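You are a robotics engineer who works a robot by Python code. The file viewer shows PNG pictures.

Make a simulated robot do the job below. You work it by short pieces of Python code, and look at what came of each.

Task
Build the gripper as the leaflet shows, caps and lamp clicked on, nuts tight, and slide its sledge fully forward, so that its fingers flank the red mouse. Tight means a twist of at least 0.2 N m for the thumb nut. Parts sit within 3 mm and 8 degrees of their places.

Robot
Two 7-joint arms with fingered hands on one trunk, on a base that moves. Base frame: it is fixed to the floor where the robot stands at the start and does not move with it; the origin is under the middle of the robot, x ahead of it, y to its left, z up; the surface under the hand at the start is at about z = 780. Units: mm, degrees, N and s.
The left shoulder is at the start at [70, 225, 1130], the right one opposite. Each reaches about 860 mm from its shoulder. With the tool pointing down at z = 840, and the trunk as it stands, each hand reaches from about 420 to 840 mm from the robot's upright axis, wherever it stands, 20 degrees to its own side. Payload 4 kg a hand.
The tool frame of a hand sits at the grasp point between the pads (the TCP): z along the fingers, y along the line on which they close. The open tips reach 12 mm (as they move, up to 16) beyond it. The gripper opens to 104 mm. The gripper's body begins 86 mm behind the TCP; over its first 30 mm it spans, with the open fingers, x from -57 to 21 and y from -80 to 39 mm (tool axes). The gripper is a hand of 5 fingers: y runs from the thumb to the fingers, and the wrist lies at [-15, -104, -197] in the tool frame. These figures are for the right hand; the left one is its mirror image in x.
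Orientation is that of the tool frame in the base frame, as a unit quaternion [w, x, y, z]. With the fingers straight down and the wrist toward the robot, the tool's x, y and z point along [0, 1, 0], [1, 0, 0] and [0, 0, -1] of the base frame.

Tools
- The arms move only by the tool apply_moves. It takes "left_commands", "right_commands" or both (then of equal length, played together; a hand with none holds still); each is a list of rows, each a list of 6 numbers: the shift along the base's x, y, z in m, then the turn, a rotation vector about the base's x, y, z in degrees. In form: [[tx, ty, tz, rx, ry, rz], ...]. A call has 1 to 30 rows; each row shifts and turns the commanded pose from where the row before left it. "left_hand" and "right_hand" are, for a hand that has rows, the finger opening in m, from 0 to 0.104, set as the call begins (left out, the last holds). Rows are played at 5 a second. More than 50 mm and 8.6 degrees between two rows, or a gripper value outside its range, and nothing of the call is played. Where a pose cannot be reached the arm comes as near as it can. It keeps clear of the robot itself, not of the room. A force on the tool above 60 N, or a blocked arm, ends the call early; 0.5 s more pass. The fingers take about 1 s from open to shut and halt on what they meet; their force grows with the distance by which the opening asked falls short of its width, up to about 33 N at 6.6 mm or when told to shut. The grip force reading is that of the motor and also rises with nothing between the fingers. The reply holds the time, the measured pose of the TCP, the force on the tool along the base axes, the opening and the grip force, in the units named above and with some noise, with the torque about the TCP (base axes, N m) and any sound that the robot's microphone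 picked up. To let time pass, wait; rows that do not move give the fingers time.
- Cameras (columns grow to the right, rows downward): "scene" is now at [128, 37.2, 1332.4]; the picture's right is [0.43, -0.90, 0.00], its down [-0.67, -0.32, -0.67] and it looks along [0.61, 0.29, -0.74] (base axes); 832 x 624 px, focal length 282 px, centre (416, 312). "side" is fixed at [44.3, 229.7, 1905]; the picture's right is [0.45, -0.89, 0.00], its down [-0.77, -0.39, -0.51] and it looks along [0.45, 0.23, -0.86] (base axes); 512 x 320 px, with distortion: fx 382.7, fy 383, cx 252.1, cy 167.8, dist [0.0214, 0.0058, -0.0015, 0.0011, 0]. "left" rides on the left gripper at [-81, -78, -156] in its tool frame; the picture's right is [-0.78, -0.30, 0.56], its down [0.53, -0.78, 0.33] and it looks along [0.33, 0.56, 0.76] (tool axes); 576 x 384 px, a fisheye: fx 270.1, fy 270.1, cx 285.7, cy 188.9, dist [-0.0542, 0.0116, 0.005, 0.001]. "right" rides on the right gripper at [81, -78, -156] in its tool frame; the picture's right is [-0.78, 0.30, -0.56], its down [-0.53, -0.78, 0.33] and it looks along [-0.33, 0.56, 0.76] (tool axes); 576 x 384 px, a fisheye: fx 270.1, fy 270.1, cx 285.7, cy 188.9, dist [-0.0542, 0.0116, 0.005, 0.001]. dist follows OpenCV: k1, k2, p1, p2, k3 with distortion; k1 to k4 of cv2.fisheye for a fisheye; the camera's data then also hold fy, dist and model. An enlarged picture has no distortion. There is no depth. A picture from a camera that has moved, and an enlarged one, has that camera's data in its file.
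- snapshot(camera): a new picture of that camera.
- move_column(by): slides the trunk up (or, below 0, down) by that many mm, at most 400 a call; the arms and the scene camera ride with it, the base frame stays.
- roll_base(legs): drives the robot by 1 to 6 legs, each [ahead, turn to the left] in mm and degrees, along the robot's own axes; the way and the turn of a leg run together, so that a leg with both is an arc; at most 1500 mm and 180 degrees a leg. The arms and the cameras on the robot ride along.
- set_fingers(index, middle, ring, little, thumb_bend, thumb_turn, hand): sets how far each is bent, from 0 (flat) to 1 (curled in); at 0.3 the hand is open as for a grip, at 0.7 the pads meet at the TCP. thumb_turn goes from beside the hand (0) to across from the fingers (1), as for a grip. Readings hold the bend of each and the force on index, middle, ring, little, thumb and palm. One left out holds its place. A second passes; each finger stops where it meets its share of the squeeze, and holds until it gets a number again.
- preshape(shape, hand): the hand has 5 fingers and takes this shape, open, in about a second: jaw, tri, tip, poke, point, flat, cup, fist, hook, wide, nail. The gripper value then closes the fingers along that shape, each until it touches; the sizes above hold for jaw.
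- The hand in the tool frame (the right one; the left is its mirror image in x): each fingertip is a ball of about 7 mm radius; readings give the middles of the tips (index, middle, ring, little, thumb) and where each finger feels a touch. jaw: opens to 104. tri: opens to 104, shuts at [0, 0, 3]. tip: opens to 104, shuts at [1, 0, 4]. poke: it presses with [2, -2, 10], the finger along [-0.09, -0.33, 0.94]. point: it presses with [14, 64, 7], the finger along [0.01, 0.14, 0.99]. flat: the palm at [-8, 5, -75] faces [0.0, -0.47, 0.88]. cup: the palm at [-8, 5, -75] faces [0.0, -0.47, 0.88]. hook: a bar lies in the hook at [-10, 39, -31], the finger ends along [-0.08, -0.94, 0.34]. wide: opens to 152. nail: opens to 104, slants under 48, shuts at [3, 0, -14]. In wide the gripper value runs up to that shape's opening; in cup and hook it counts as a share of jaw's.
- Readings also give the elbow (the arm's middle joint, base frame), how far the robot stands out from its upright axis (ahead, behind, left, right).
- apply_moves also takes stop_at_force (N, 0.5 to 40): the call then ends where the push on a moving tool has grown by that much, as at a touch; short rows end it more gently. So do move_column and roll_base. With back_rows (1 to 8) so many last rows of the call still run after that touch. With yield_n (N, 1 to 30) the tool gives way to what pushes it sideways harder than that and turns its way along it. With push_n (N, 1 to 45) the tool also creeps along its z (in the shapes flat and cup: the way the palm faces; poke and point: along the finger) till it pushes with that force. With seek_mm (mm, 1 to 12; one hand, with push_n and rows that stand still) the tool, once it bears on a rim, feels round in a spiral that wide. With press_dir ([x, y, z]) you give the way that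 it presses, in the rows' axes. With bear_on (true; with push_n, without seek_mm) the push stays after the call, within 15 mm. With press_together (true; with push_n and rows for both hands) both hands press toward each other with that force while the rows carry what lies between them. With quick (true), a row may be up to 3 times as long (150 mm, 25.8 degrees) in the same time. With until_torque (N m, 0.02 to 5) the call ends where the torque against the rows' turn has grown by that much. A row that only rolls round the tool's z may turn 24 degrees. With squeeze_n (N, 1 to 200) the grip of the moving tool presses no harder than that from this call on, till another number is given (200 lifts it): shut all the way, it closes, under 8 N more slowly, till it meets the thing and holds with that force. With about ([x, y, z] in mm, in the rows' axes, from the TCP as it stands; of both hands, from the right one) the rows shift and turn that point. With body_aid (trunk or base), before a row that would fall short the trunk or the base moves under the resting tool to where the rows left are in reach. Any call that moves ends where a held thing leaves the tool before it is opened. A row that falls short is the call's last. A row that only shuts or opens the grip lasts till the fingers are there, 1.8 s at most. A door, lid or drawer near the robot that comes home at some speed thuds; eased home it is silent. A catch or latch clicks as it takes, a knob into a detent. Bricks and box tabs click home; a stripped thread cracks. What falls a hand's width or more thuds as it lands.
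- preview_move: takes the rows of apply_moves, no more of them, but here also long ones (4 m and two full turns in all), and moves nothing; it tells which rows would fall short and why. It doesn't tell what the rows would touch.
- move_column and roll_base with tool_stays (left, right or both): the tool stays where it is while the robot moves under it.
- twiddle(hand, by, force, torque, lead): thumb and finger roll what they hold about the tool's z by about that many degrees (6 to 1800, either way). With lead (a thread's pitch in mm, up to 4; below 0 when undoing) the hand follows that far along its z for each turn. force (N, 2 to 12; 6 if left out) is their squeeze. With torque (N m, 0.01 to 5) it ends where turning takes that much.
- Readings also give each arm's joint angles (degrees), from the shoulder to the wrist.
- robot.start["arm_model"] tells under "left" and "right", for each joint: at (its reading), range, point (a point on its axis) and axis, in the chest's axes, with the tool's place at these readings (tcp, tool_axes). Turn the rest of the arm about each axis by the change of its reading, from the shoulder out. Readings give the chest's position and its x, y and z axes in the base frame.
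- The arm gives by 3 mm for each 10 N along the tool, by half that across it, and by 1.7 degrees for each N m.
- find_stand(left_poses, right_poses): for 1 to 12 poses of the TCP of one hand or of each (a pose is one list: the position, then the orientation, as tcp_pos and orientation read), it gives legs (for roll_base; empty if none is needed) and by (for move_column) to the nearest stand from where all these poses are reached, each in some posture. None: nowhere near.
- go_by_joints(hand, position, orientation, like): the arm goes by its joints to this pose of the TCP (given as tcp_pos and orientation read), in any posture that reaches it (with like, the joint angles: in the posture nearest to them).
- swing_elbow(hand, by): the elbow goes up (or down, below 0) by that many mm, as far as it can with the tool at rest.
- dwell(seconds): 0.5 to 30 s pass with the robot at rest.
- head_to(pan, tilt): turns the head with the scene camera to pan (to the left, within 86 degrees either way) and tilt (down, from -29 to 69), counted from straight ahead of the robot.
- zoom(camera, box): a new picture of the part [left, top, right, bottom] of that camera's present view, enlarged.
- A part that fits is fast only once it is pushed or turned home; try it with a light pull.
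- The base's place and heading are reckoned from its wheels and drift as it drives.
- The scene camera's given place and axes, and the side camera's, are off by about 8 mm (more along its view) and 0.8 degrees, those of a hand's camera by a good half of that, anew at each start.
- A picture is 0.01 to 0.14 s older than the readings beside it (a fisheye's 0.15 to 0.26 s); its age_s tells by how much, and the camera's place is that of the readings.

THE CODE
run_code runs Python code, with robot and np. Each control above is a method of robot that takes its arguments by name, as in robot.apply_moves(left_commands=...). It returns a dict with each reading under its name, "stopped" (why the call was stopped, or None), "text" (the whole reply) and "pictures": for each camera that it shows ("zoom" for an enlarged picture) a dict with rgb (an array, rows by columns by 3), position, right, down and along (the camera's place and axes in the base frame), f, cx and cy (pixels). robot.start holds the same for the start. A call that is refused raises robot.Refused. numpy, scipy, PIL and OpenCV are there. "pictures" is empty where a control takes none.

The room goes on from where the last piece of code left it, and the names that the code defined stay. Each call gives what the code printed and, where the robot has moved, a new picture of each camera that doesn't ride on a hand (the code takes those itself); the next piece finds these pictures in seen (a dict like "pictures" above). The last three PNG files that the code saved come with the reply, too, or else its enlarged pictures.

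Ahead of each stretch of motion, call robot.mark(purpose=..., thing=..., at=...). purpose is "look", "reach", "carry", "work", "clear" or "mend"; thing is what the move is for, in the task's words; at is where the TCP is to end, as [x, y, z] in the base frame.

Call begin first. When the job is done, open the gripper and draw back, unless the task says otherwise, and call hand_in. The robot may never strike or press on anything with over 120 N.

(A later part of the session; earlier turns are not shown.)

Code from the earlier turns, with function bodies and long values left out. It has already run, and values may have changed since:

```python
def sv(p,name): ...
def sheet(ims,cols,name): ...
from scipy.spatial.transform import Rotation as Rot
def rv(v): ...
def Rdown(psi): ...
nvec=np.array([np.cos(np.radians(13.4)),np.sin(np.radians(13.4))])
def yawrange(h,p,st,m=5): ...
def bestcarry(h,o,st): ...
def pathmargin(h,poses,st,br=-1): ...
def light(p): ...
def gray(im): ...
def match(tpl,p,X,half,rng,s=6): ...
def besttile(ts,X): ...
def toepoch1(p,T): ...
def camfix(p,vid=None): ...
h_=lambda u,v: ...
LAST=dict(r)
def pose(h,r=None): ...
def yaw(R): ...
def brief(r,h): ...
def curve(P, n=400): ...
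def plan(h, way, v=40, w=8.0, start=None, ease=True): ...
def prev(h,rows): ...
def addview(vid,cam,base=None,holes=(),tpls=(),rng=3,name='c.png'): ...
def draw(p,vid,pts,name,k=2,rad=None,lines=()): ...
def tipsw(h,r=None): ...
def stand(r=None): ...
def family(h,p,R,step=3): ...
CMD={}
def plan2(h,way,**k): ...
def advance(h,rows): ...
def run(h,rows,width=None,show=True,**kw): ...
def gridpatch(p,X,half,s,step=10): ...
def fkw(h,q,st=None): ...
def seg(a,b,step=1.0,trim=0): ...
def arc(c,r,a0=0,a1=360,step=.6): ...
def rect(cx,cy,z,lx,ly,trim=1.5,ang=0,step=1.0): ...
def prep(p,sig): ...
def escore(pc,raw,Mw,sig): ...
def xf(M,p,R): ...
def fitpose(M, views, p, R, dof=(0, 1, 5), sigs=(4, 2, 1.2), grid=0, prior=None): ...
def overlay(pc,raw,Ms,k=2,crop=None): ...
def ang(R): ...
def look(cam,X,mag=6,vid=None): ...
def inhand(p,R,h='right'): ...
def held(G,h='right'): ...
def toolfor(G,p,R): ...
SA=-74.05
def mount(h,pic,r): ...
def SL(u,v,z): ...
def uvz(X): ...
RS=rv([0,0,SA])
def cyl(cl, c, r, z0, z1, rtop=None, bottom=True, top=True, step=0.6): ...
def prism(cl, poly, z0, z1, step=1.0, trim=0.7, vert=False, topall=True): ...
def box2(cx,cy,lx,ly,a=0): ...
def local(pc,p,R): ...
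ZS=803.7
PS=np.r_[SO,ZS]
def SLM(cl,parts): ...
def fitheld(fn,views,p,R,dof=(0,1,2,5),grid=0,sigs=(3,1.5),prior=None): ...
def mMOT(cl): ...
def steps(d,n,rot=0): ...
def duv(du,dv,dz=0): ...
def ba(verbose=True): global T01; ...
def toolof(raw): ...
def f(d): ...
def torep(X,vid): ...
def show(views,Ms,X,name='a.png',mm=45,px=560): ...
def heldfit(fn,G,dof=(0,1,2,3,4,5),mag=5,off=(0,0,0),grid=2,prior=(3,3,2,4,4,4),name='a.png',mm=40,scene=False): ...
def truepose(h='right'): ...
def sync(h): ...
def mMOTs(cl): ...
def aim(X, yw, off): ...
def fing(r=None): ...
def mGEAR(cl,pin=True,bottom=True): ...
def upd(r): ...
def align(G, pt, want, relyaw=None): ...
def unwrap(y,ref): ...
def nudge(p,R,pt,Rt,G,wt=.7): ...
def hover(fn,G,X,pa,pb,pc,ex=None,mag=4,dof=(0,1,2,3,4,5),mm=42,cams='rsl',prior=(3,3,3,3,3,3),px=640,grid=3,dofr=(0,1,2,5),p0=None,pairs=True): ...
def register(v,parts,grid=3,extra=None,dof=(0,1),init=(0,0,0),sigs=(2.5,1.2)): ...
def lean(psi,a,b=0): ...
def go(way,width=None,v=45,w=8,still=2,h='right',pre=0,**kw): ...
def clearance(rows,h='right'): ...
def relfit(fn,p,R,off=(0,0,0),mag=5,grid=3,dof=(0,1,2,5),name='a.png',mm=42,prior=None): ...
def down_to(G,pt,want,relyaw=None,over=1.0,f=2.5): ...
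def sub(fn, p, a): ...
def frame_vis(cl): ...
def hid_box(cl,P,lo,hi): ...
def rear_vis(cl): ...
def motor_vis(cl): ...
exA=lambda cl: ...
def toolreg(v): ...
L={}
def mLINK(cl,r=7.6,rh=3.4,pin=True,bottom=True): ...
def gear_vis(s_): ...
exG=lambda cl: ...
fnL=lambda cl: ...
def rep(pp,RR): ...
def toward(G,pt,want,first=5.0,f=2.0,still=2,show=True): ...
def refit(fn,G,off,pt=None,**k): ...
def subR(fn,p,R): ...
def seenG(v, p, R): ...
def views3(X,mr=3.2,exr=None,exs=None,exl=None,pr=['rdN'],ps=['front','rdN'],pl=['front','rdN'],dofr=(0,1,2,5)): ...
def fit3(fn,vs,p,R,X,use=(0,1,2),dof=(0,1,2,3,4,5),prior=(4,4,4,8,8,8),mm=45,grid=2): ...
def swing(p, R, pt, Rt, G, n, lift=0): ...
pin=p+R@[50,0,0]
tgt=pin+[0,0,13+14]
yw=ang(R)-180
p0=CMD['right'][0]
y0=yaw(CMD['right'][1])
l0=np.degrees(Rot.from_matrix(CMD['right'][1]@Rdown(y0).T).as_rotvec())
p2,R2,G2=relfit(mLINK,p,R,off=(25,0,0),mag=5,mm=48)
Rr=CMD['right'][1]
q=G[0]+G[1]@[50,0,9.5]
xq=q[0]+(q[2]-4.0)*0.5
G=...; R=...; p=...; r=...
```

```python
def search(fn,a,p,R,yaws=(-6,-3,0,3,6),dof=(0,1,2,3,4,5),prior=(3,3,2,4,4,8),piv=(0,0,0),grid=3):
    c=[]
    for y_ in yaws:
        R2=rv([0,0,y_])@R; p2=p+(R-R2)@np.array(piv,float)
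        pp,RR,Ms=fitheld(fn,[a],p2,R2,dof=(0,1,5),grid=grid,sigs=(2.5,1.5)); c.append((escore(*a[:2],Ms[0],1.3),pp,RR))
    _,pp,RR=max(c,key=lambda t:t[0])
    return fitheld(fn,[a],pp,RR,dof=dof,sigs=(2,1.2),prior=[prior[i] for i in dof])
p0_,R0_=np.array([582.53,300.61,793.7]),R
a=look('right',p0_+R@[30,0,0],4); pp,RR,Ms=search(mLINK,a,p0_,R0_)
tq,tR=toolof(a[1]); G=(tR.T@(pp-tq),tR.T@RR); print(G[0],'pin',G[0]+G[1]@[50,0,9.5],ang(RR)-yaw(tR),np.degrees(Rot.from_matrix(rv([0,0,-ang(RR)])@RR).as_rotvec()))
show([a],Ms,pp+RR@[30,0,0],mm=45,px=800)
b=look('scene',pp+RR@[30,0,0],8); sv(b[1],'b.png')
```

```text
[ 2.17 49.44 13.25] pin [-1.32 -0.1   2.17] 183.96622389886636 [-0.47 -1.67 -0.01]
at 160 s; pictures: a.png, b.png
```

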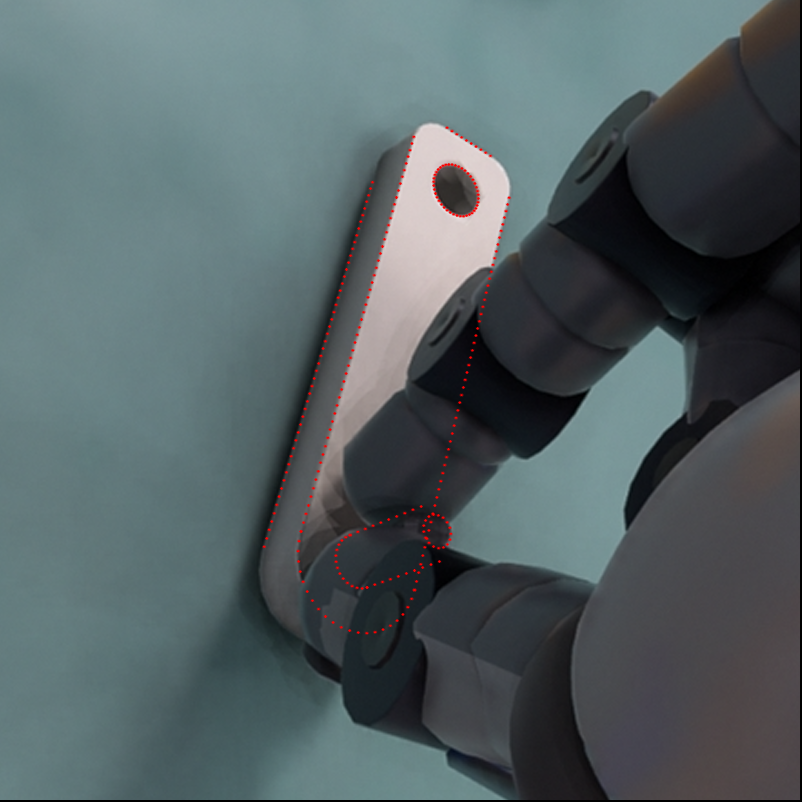

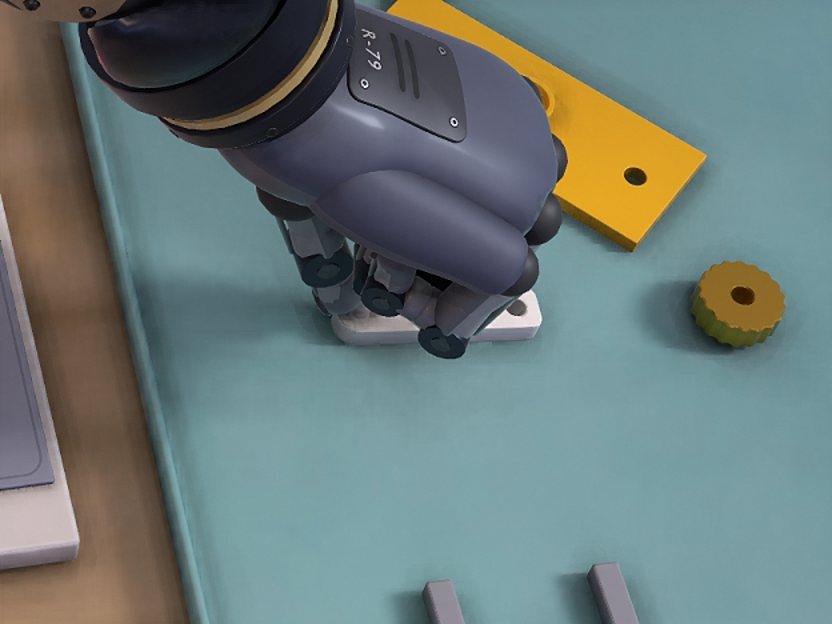

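```python
r=upd(robot.dwell(seconds=1.0)); brief(r,'right'); fing()
a=look('right',p0_+R@[30,0,0],4); pp,RR,Ms=search(mLINK,a,pp,RR,yaws=(-2,0,2),grid=2)
tq,tR=toolof(a[1]); G=(tR.T@(pp-tq),tR.T@RR); print(G[0],'pin',G[0]+G[1]@[50,0,9.5],ang(RR)-yaw(tR),np.degrees(Rot.from_matrix(rv([0,0,-ang(RR)])@RR).as_rotvec()))
show([a],Ms,pp+RR@[30,0,0],mm=45,px=800)
```

```text
t=161.4 stop=None p=[578.2 349.7 807.9] yaw=-83.70 tilt=[-0.11 -0.12] F=[-0.4, 0.1, 0.2] T=[0.02, 0.0, 0.0] w=4.5 g=10.0 ff=[8.7, 0.0, 0.0, 0.1, 8.7, 0.1]
   q=[74.9, 39.5, -103.5, 97.5, 67.3, -105.5, 169.1] chest z=1193.5
   tips [[0.7, 7.4, 3.1], [-7.9, -1.7, -58.2], [-25.2, -5.3, -66.2], [-37.3, -5.5, -71.1], [-0.5, -8.2, 2.3]] 
   touch [[0.3, 3.5, 2.6], None, None, None, [-0.6, -1.4, 1.9]] [8.7, 0.0, 0.0, 0.1, 8.7, 0.1] [0.7, 1.0, 1.0, 1.0, 0.69, 1.0]
[ 2.44 49.   12.62] pin [-0.9  -0.49  1.21] 183.82649567484737 [-0.36 -2.06 -0.01]
at 161 s; pictures: scene, side, a.png
```

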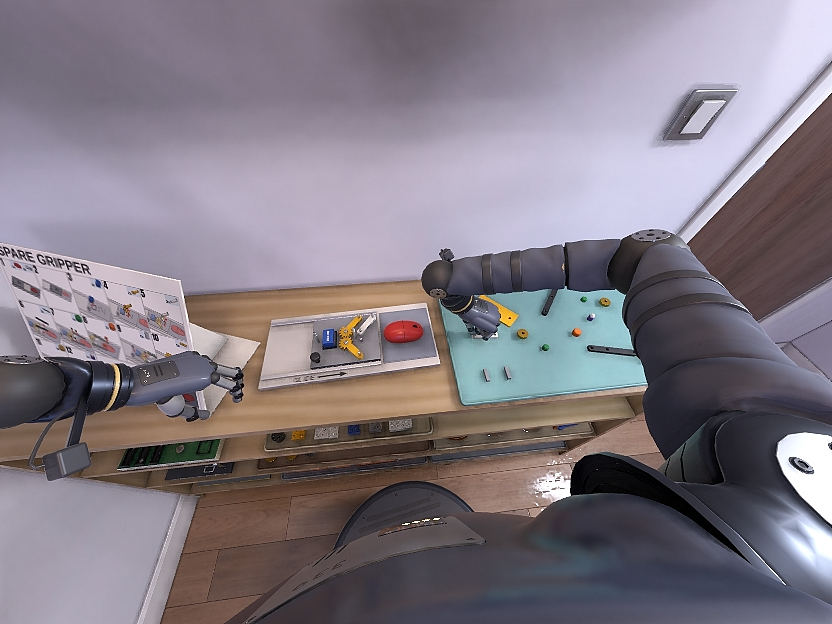

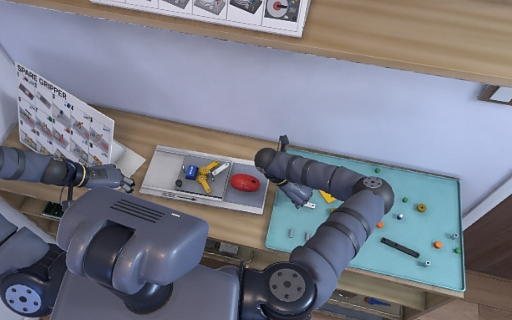

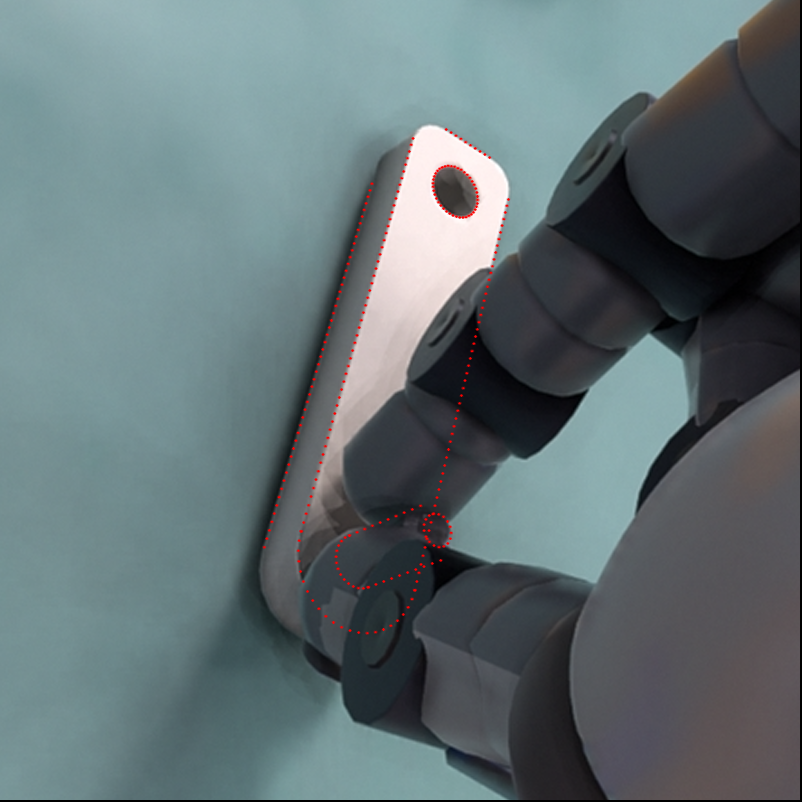

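```python
sync('right')
G=(np.array([2.2,49.3,13.1]),G[1]@rv([0,.6,0]))
Rt=rv([0,0,SA-50]); pt=SL(102,-13,ZS+25)
tp,ty,tl=toolfor(G,pt,Rt); print(tp,ty,tl)
robot.mark(purpose='carry',thing='second white link',at=[float(x) for x in tp-[0,0,17]])
p0=CMD['right'][0]; y0=yaw(CMD['right'][1])
way=[(p0+[-2,4,24],y0+4),((535,430,858),-20),(tp+duv(42,-4,26),ty-10,tl),(tp+duv(5,0,13),ty,tl),(tp,ty,tl)]
r=go(way,v=32,w=7,still=3); fing()
X=SL(110,-20,ZS+18)
exLF=lambda cl: sub(lambda c: mLINK(c,bottom=False),(102,13,7.7),50)(cl)
ims=[look('right',X,3.2)[1]['rgb'],look('left',X,7)[1]['rgb'],look('scene',X,6)[1]['rgb'][24:600,128:704]]; sheet(ims,3,'a.png')
```

```text
[483.79 583.79 840.42] 52.13584104372061 [ 1.19 -1.09 -0.  ]
rows 24 wall 94
t=166.3 stop=None p=[485.2 583.4 841.8] yaw=52.19 tilt=[ 1.12 -0.99] F=[0.5, 0.0, -0.8] T=[0.01, -0.01, -0.02] w=4.4 g=9.9 ff=[8.2, 0.0, 0.0, 0.0, 7.8, 0.0]
   q=[90.4, 28.1, -122.3, 116.3, 29.6, -51.2, 88.6] chest z=1198.4
   >> right joints allow a turn about the tool's z of: [120.0, -40.0]
   cmd-meas [-1.41  0.39 -1.38]
   tips [[0.7, 7.4, 3.1], [-7.9, -1.7, -58.2], [-24.5, -4.2, -64.7], [-37.3, -5.5, -71.1], [1.3, -7.6, 2.0]] 
   touch [[-0.7, 2.9, 3.1], None, None, None, [0.2, -2.5, 2.8]] [8.2, 0.0, 0.0, 0.0, 7.8, 0.0] [0.7, 1.0, 1.0, 1.0, 0.69, 1.0]
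at 166 s; pictures: scene, side, a.png
```

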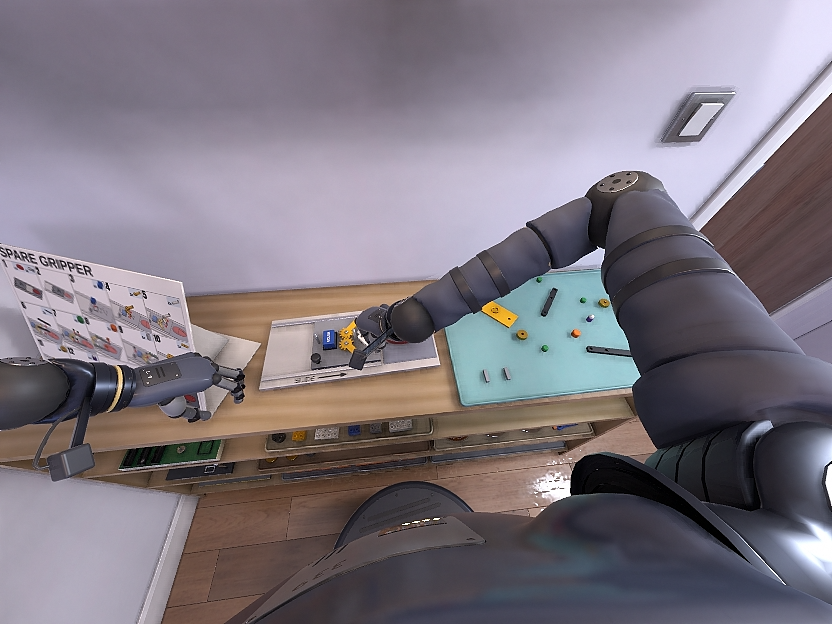

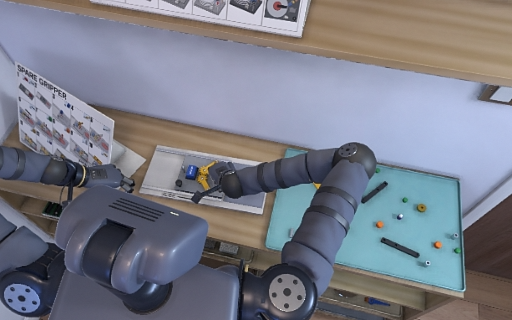

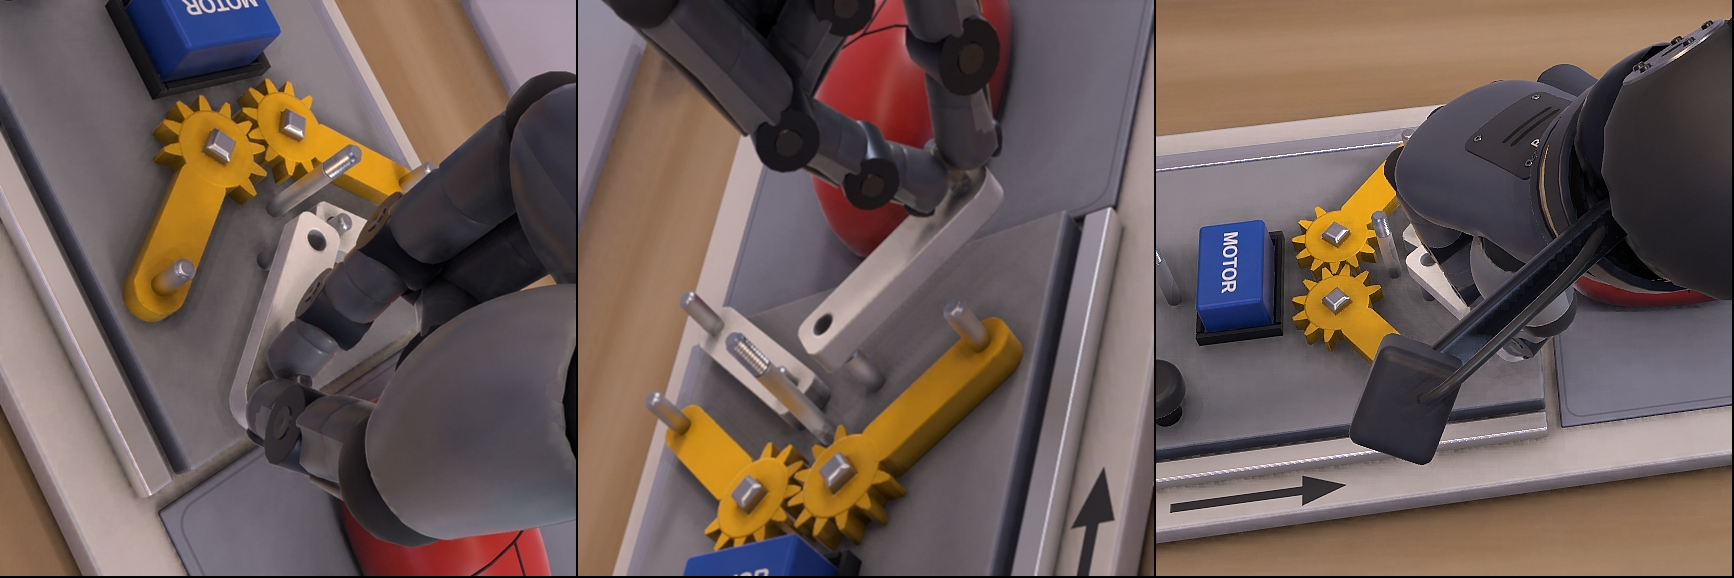

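```python
print([k for k in LAST if 'elbow' in k], LAST.get('right_elbow'), np.array(LAST['right_elbow'])[:2]@nvec)
X=SL(105,-20,ZS+16)
vs=views3(X,pr=['front'],ps=['front'],pl=['front']); pp,RR=fit3(mLINK,vs,pt,Rt,X,use=(0,2),grid=4); G=seenG(vs[0],pp,RR); print('pin in tool',G[0]+G[1]@[50,0,9.5],'hole bottom',uvz(pp+RR@[0,0,-7.5])-[0,0,ZS])
```

```text
['left_elbow', 'right_elbow'] [523.8, 235.4, 1190.8] 564.0934614886065
[(array([0.71, 1.53, 2.3 ]), np.float64(-0.24)), (array([2.  , 0.48, 0.  ]), np.float64(0.0)), (array([ 6.03, -1.62,  0.  ]), np.float64(0.0))]
[0, 2] uvz [104.76 -11.44  23.33] ang -51.15 tilt [-0.27 -0.76]
pin in tool [-1.23 -0.91  2.89] hole bottom [104.8  -11.54  15.83]
at 166 s; pictures: a.png
```

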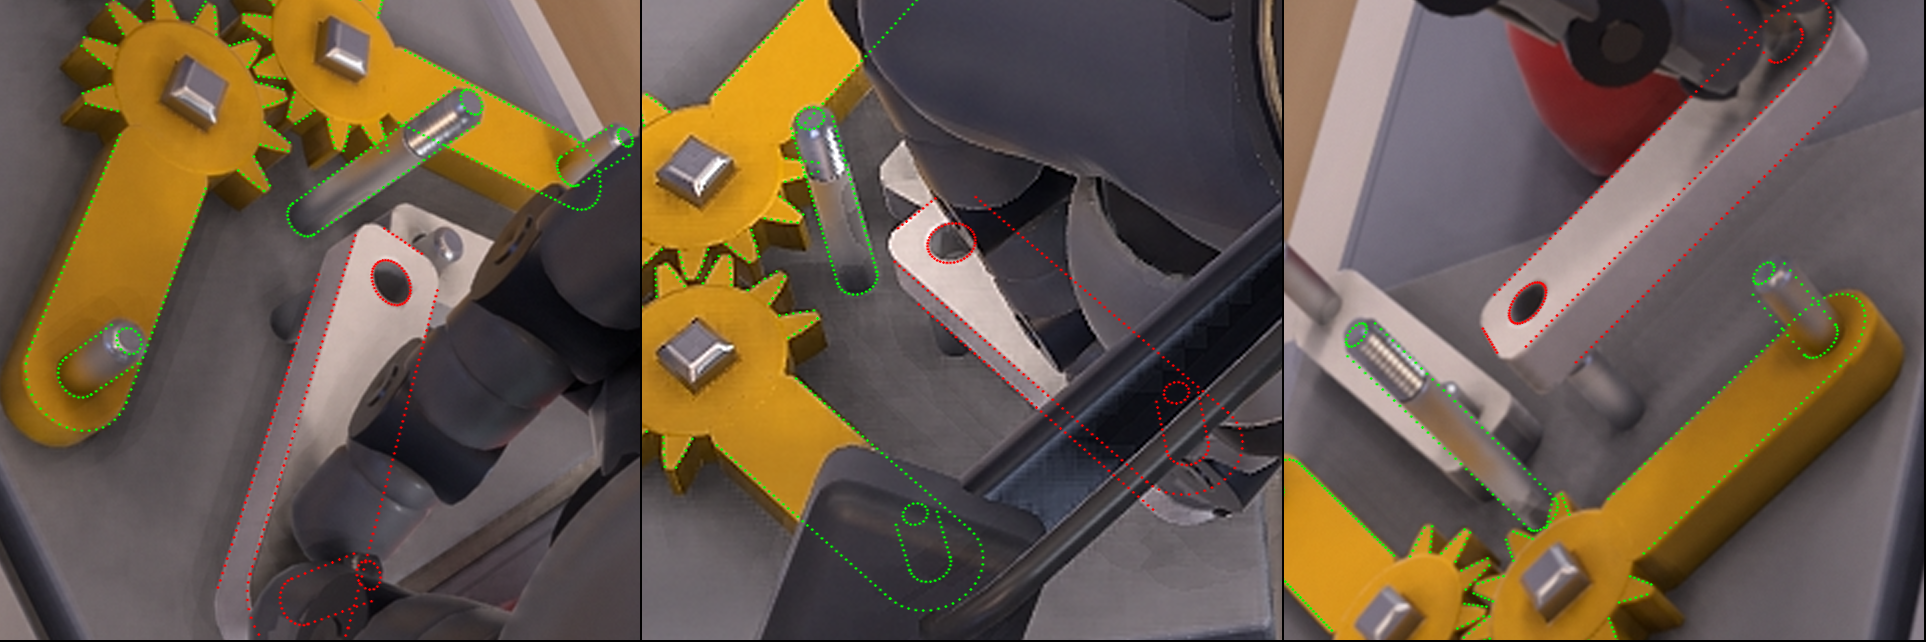

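```python
Rt=rv([0,0,SA-50.4]); pt=SL(102.2,-12.9,ZS+23.0)
r=run('right',swing(pp,RR,pt,Rt@rv([-.2,-.6,0]),G,2)+[[0]*6]*2)
def linkcheck(z):
    global vs,pp,RR,G
    X=SL(105,-20,ZS+z-6)
    vs=views3(X,pr=['front'],ps=['front'],pl=['front']); pp,RR=fit3(mLINK,vs,SL(102,-13,ZS+z),Rt,X,use=(0,2),grid=3); G=seenG(vs[0],pp,RR); hb=uvz(pp+RR@[0,0,-7.5])-[0,0,ZS]; print('hole bottom',hb); return hb
hb=linkcheck(23); e=np.array([102,-13])-hb[:2]
if np.linalg.norm(e)<1.3:
    r=run('right',steps(duv(*(e*.7),-.7),1)+steps([0,0,-6],2)+[[0]*6],stop_at_force=2.5); hb=linkcheck(16.5)
    if hb[2]<11.5 and not r['stopped']:
        r=run('right',steps([0,0,-hb[2]],3)+[[0]*6],stop_at_force=2.5); fing(); hb=linkcheck(8.3); print('pin',uvz(pp+RR@[50,0,0])-[0,0,ZS])
```

```text
t=167.3 stop=None p=[483.7 585.  840.9] yaw=53.03 tilt=[ 1.27 -1.27] F=[-0.2, 0.4, 0.0] T=[-0.02, 0.01, -0.01] w=4.4 g=10.1 ff=[8.2, 0.0, 0.0, 0.0, 7.8, 0.0]
   q=[90.1, 27.9, -122.3, 116.3, 28.9, -51.0, 88.3] chest z=1198.4
   >> right joints allow a turn about the tool's z of: [120.0, -40.0]
   cmd-meas [-1.53  0.46 -0.95]
[(array([0.37, 1.4 , 2.04]), np.float64(-0.3)), (array([1.95, 0.45, 0.  ]), np.float64(0.0)), (array([ 6.15, -2.05,  0.  ]), np.float64(0.0))]
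[0, 2] uvz [102.07 -13.06  22.67] ang -50.38 tilt [ 0.04 -0.42]
hole bottom [102.11 -13.09  15.17]
t=168.3 stop=None p=[482.9 584.8 835.4] yaw=53.03 tilt=[ 1.27 -1.27] F=[-1.1, -1.8, 0.9] T=[-0.02, -0.01, -0.03] w=4.4 g=10.1 ff=[7.6, 0.1, 0.0, 0.0, 9.4, 0.0]
   q=[89.1, 27.8, -122.4, 115.7, 27.9, -51.0, 88.5] chest z=1198.4
   >> right joints allow a turn about the tool's z of: [120.0, -50.0]
   cmd-meas [-0.68  0.75 -2.15]
[(array([-0.52,  1.39,  0.36]), np.float64(-0.19)), (array([1.92, 0.47, 0.  ]), np.float64(0.0)), (array([ 6.2 , -1.94,  0.  ]), np.float64(0.0))]
[0, 2] uvz [102.11 -13.1   22.4 ] ang -56.04 tilt [0.56 3.25]
hole bottom [101.93 -12.71  14.91]
at 168 s; pictures: scene, side, a.png
```

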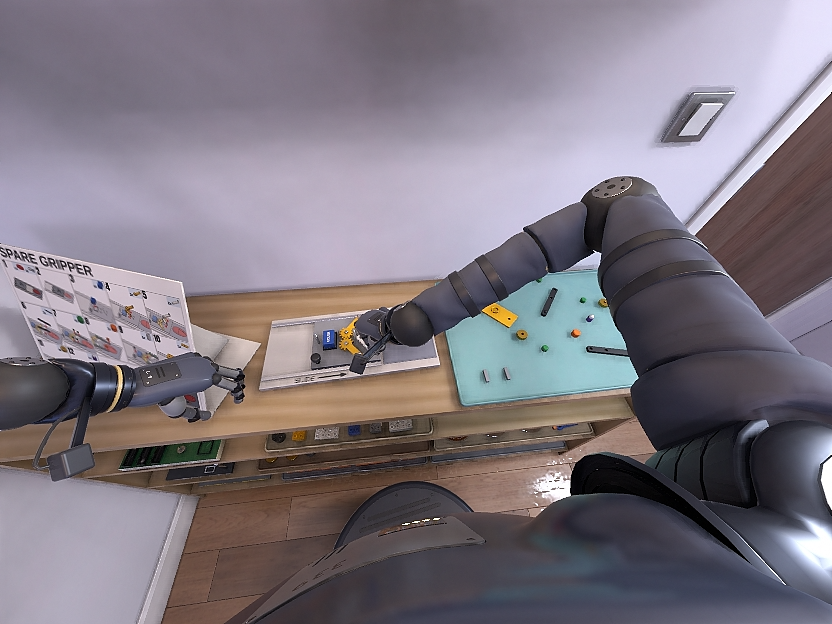

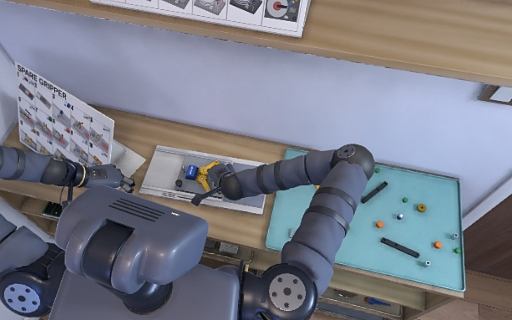

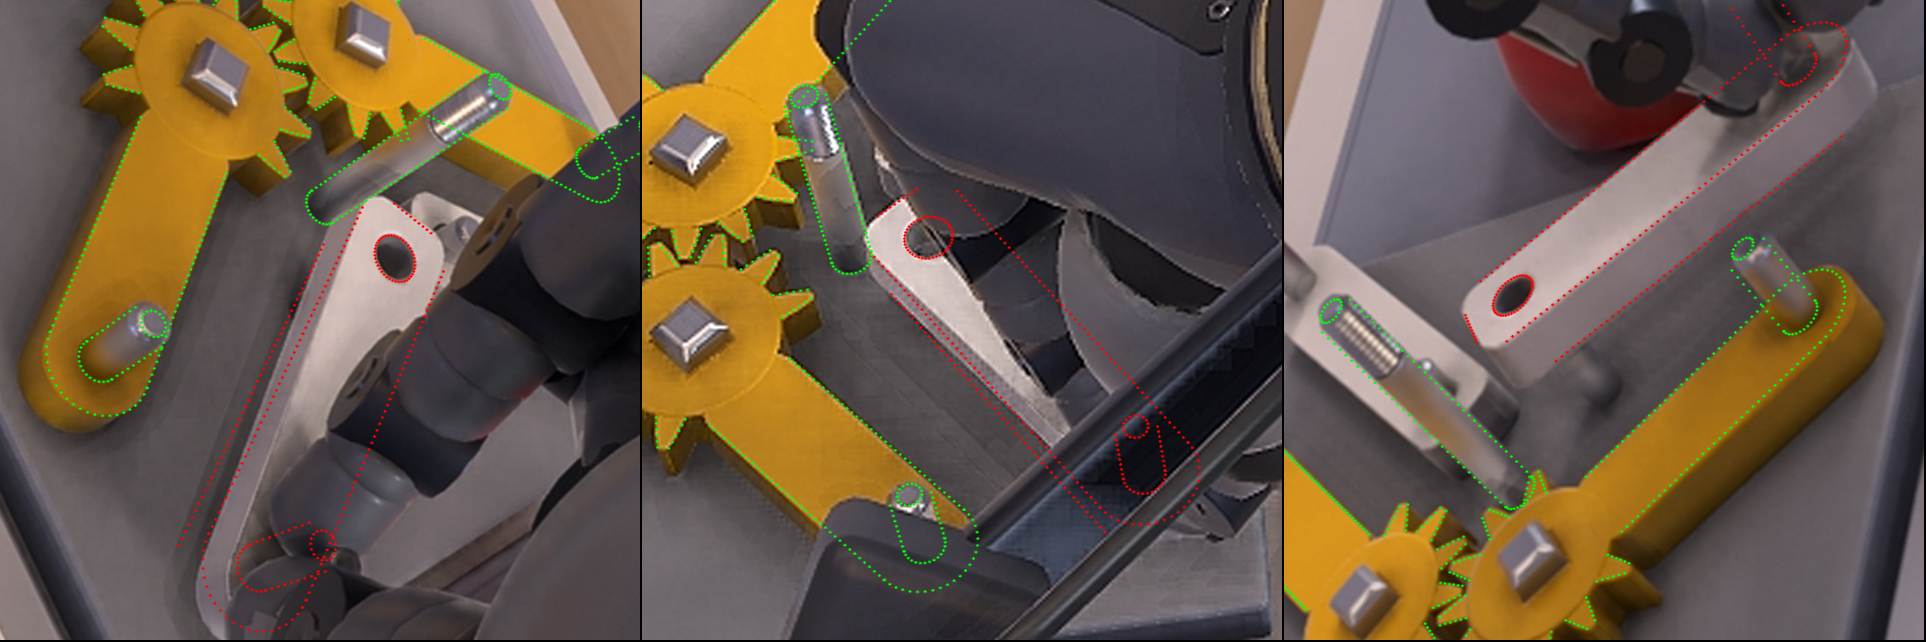

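```python
R0=rv([0,0,SA-50.4])@rv([0,6,0])
X=SL(105,-20,ZS+16)
def mLINKs(cl):
    M=mLINK(cl)
    if np.linalg.norm(cl)>420: M=M[(M[:,0]<22)&(M[:,1]<-M[:,0]*.55+1.5)]   # head camera: only the part that the hand leaves free
    return M
for use in([0,2],[1,2],[0,1,2]):
    p_,R_,Ms=fitheld(mLINKs,[vs[i] for i in use],SL(102.1,-13.1,ZS+22),R0,dof=(0,1,2,3,4,5),sigs=(2.5,1.6,1.2),prior=(4,4,4,4,4,4)); rep(p_,R_); print('  hole bottom',uvz(p_+R_@[0,0,-7.5])-[0,0,ZS])
Ms=[xf(mLINKs(local(v[0],p_,R_)),p_,R_) for v in vs]
vs2=[(v[0],v[1],xf(SLM(local(v[0],PS,RS),['rdN','front']),PS,RS)) for v in vs]
show(vs2,Ms,SL(102,-13,ZS+14),mm=22,px=640)
```

```text
uvz [102.06 -13.25  22.35] ang -49.84 tilt [-0.26  6.84]
  hole bottom [101.46 -12.58  14.9 ]
uvz [102.3  -13.05  22.15] ang -50.58 tilt [-0.47  7.54]
  hole bottom [101.62 -12.33  14.72]
uvz [102.19 -13.1   22.2 ] ang -49.84 tilt [-0.86  7.5 ]
  hole bottom [101.47 -12.43  14.76]
at 168 s; pictures: a.png
```

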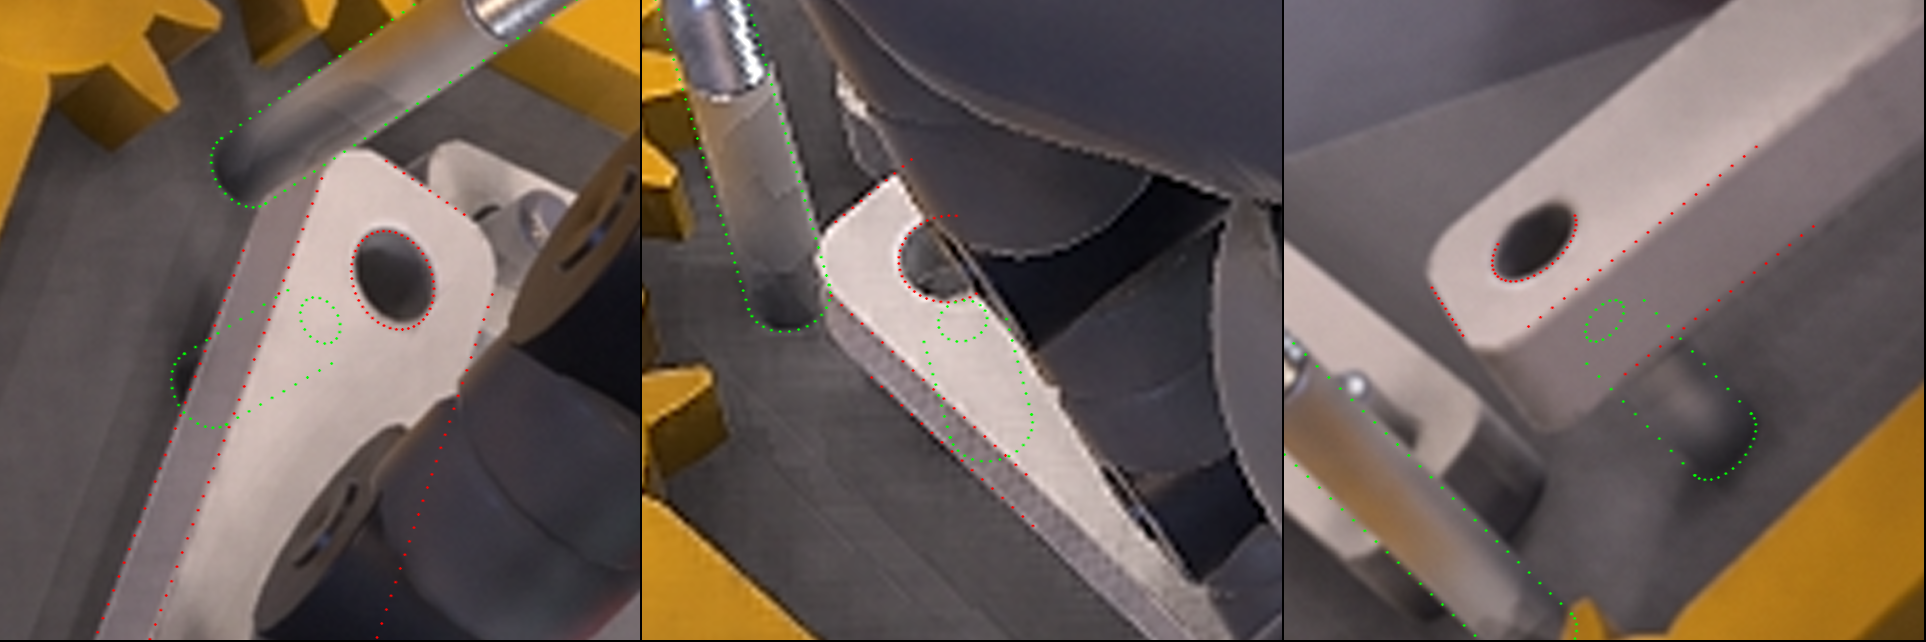

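```python
ex_=rv([0,0,SA-50])[:,0]
r=run('right',steps(ex_*1.3+[0,0,.5],1)+[[0]*6]*2); fing()
def linkcheck(z,pit=0):
    global vs,pp,RR,G
    X=SL(105,-20,ZS+z-6)
    vs=views3(X,pr=['front'],ps=['front'],pl=['front']); c=[]
    for dz in np.arange(-7,7.1,1):
        for dp in(0,):
            p1=SL(102,-13,ZS+z+dz); R1=Rt@rv([0,pit+np.degrees(dz/50),0]); c.append((sum(escore(v[0],v[1],xf(mLINK(local(v[0],p1,R1)),p1,R1),2.5) for v in(vs[0],vs[2])),p1,R1))
    _,p1,R1=max(c,key=lambda t:t[0])
    pp,RR,Ms=fitheld(mLINK,[vs[0],vs[2]],p1,R1,dof=(0,1,2,3,4,5),sigs=(3,1.8,1.2),prior=(4,4,4,4,4,4)); rep(pp,RR)
    show(vs,[xf(mLINK(local(v[0],pp,RR)),pp,RR) for v in vs],X,mm=45,px=640)
    G=seenG(vs[0],pp,RR); hb=uvz(pp+RR@[0,0,-7.5])-[0,0,ZS]; print('hole bottom',hb); return hb
hb=linkcheck(16.5)
```

```text
t=169.4 stop=None p=[482.4 584.7 835.8] yaw=53.03 tilt=[ 1.27 -1.27] F=[0.1, -0.9, 1.0] T=[0.02, 0.0, 0.0] w=3.7 g=4.8 ff=[3.1, 0.0, 0.0, 0.0, 4.1, 0.0]
   q=[89.1, 27.8, -122.3, 115.9, 27.9, -51.1, 88.5] chest z=1198.4
   >> right joints allow a turn about the tool's z of: [120.0, -50.0]
   cmd-meas [-0.91 -0.23 -2.05]
   tips [[0.8, 7.7, 3.9], [-7.4, -3.0, -57.1], [-24.5, -5.3, -64.0], [-37.0, -5.8, -69.8], [-0.1, -8.9, 2.7]] 
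   touch [[0.1, 3.5, 3.8], None, None, None, [-0.2, -3.5, 2.5]] [3.1, 0.0, 0.0, 0.0, 4.1, 0.0] [0.69, 1.0, 1.0, 1.0, 0.69, 1.0]
[(array([-0.46,  1.57,  1.34]), np.float64(-0.19)), (array([2.02, 0.53, 0.  ]), np.float64(0.0)), (array([ 5.95, -1.7 ,  0.  ]), np.float64(0.0))]
uvz [101.95 -13.54  22.55] ang -49.87 tilt [0.95 6.9 ]
hole bottom [101.46 -12.77  15.1 ]
at 169 s; pictures: scene, side, a.png
```

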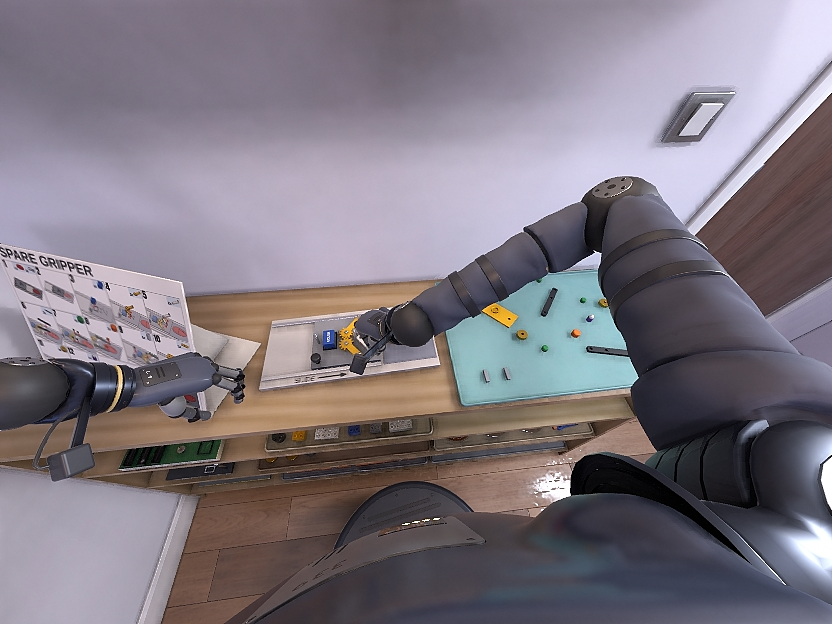

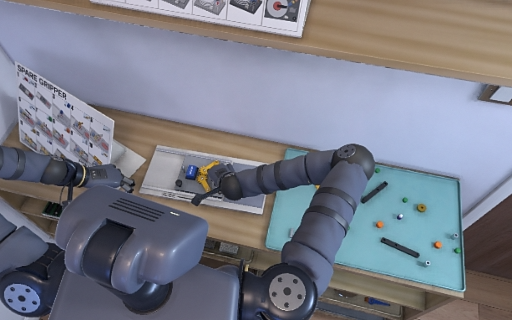

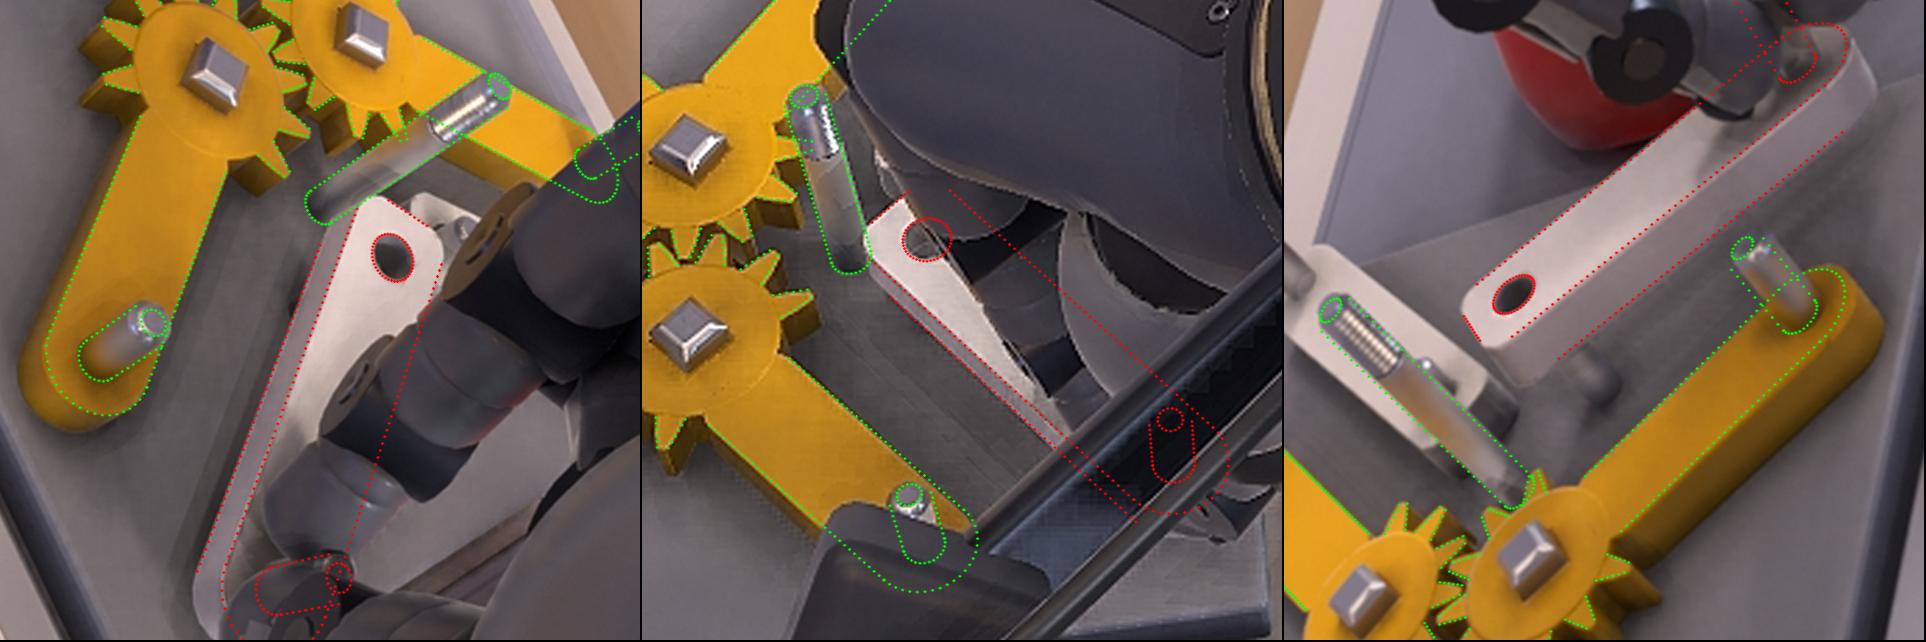

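```python
ey_=rv([0,0,SA-50])[:,1]
r=run('right',steps(ex_*1.9+ey_*.2+[0,0,.3],1)+[[0]*6]*2); fing()
hb=linkcheck(17)
```

```text
t=170.2 stop=None p=[483.5 582.9 835.3] yaw=53.03 tilt=[ 1.27 -1.27] F=[0.0, 0.2, 0.3] T=[-0.03, 0.0, 0.03] w=2.4 g=5.7 ff=[4.8, 0.1, 0.0, 0.1, 4.0, 0.0]
   q=[89.0, 28.2, -122.4, 116.3, 27.6, -51.2, 88.5] chest z=1198.4
   >> right joints allow a turn about the tool's z of: [120.0, -50.0]
   cmd-meas [-2.91 -0.12 -1.25]
   tips [[0.8, 7.7, 3.9], [-8.6, -2.8, -56.6], [-25.8, -4.0, -64.5], [-37.0, -5.8, -69.8], [-0.5, -8.2, 2.7]] 
   touch [[0.1, 3.5, 3.5], None, None, None, [-1.6, -2.1, 3.3]] [4.8, 0.1, 0.0, 0.1, 4.0, 0.0] [0.68, 1.0, 1.0, 1.0, 0.71, 1.0]
[(array([-0.51,  1.66,  1.54]), np.float64(-0.1)), (array([1.98, 0.53, 0.  ]), np.float64(0.0)), (array([ 6.04, -1.99,  0.  ]), np.float64(0.0))]
uvz [102.7  -14.08  19.25] ang -49.23 tilt [-0.14  3.52]
hole bottom [102.39 -13.75  11.76]
at 170 s; pictures: scene, side, a.png
```

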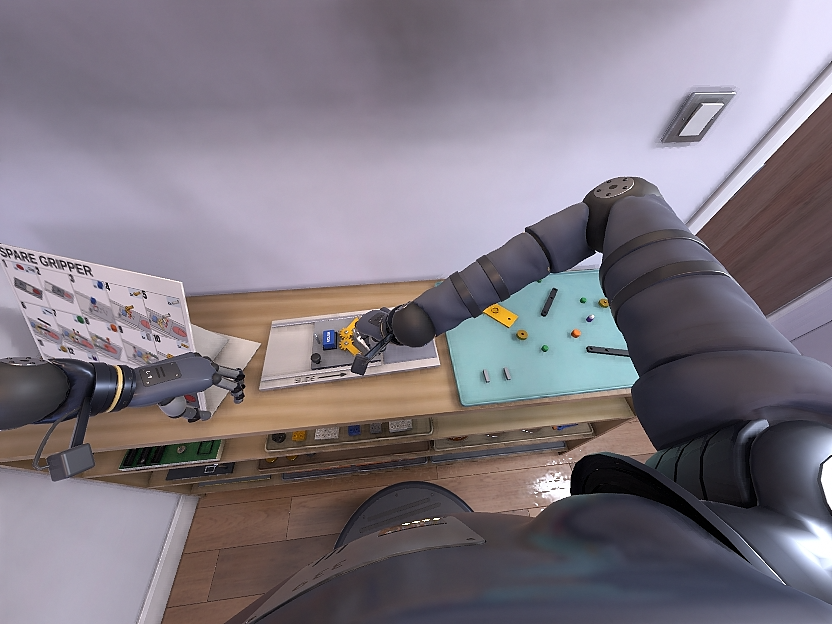

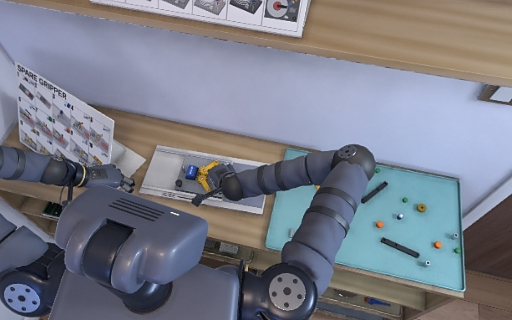

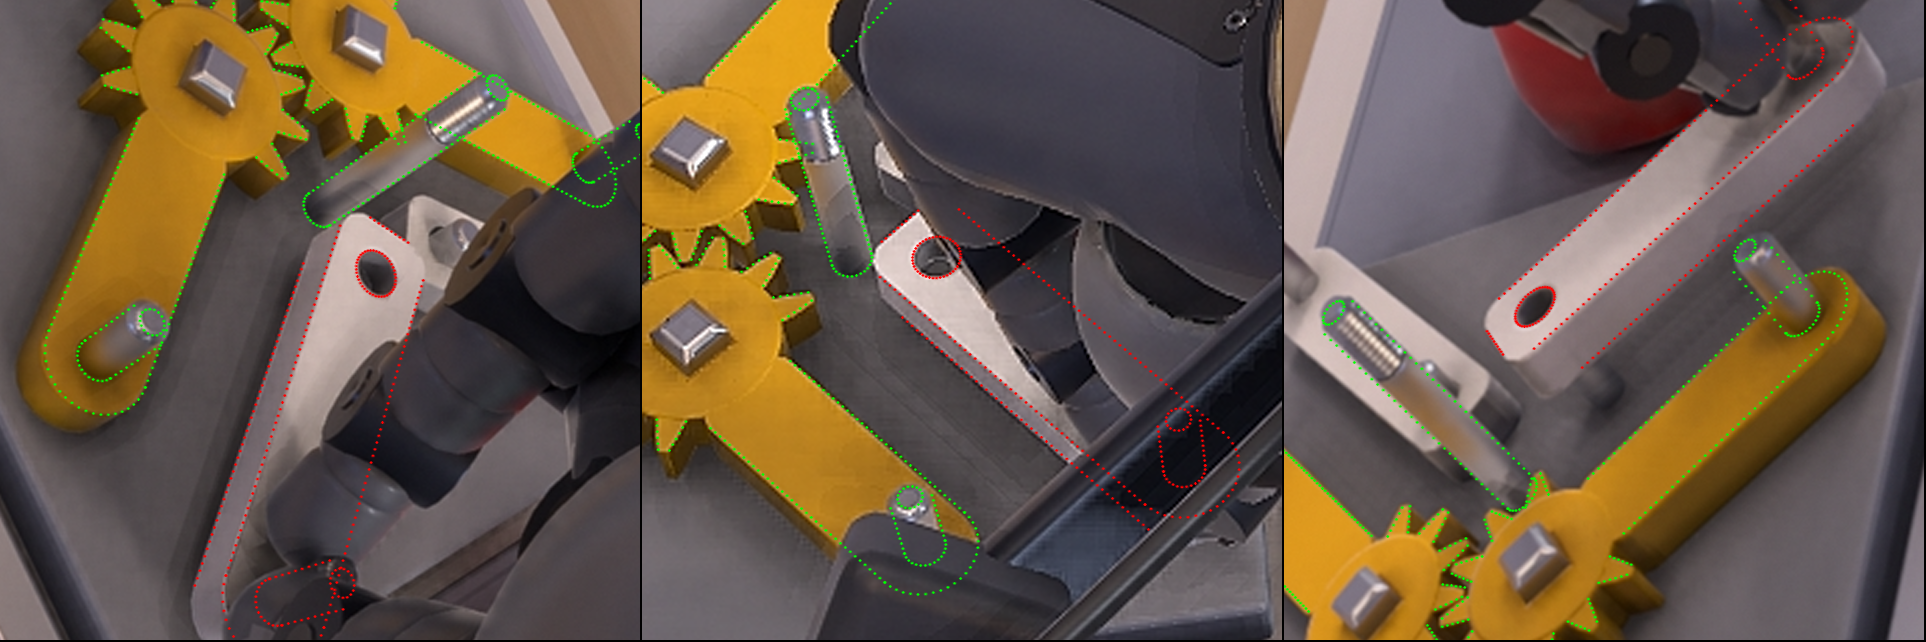

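```python
rows=swing(pp,RR,SL(102.25,-13.5,ZS+16.3),Rt@rv([0,.3,0]),G,2)+steps([0,0,-8.3],3)+[[0]*6]
r=run('right',rows,stop_at_force=2.5); fing()
hb=linkcheck(8.5); print('pin',uvz(pp+RR@[50,0,0])-[0,0,ZS])
```

```text
t=171.7 stop=None p=[480.9 585.1 825.2] yaw=51.82 tilt=[-1.45  0.38] F=[0.8, 0.1, 0.8] T=[-0.02, -0.04, -0.02] w=4.7 g=4.5 ff=[3.7, 0.1, 0.0, 0.1, 3.3, 0.0]
   q=[89.1, 25.8, -122.5, 113.7, 32.7, -51.4, 87.1] chest z=1198.4
   >> right joints allow a turn about the tool's z of: [120.0, -40.0]
   cmd-meas [-0.35 -0.54  0.41]
   tips [[2.2, 7.9, 4.1], [-8.6, -2.8, -56.6], [-25.2, -5.4, -64.4], [-35.7, -5.9, -69.7], [0.5, -8.2, 1.2]] 
   touch [[0.5, 3.2, 3.3], None, None, None, [-0.9, -1.7, 1.5]] [3.7, 0.1, 0.0, 0.1, 3.3, 0.0] [0.69, 1.0, 1.0, 1.0, 0.69, 1.0]
[(array([-0.32,  0.68,  1.27]), np.float64(-0.22)), (array([2.02, 0.42, 0.  ]), np.float64(0.0)), (array([ 6.08, -2.09,  0.  ]), np.float64(0.0))]
uvz [102.62 -13.58   8.56] ang -47.61 tilt [0.56 4.18]
hole bottom [102.3  -13.13   1.08]
pin [136.23 -50.41   4.91]
at 172 s; pictures: scene, side, a.png
```

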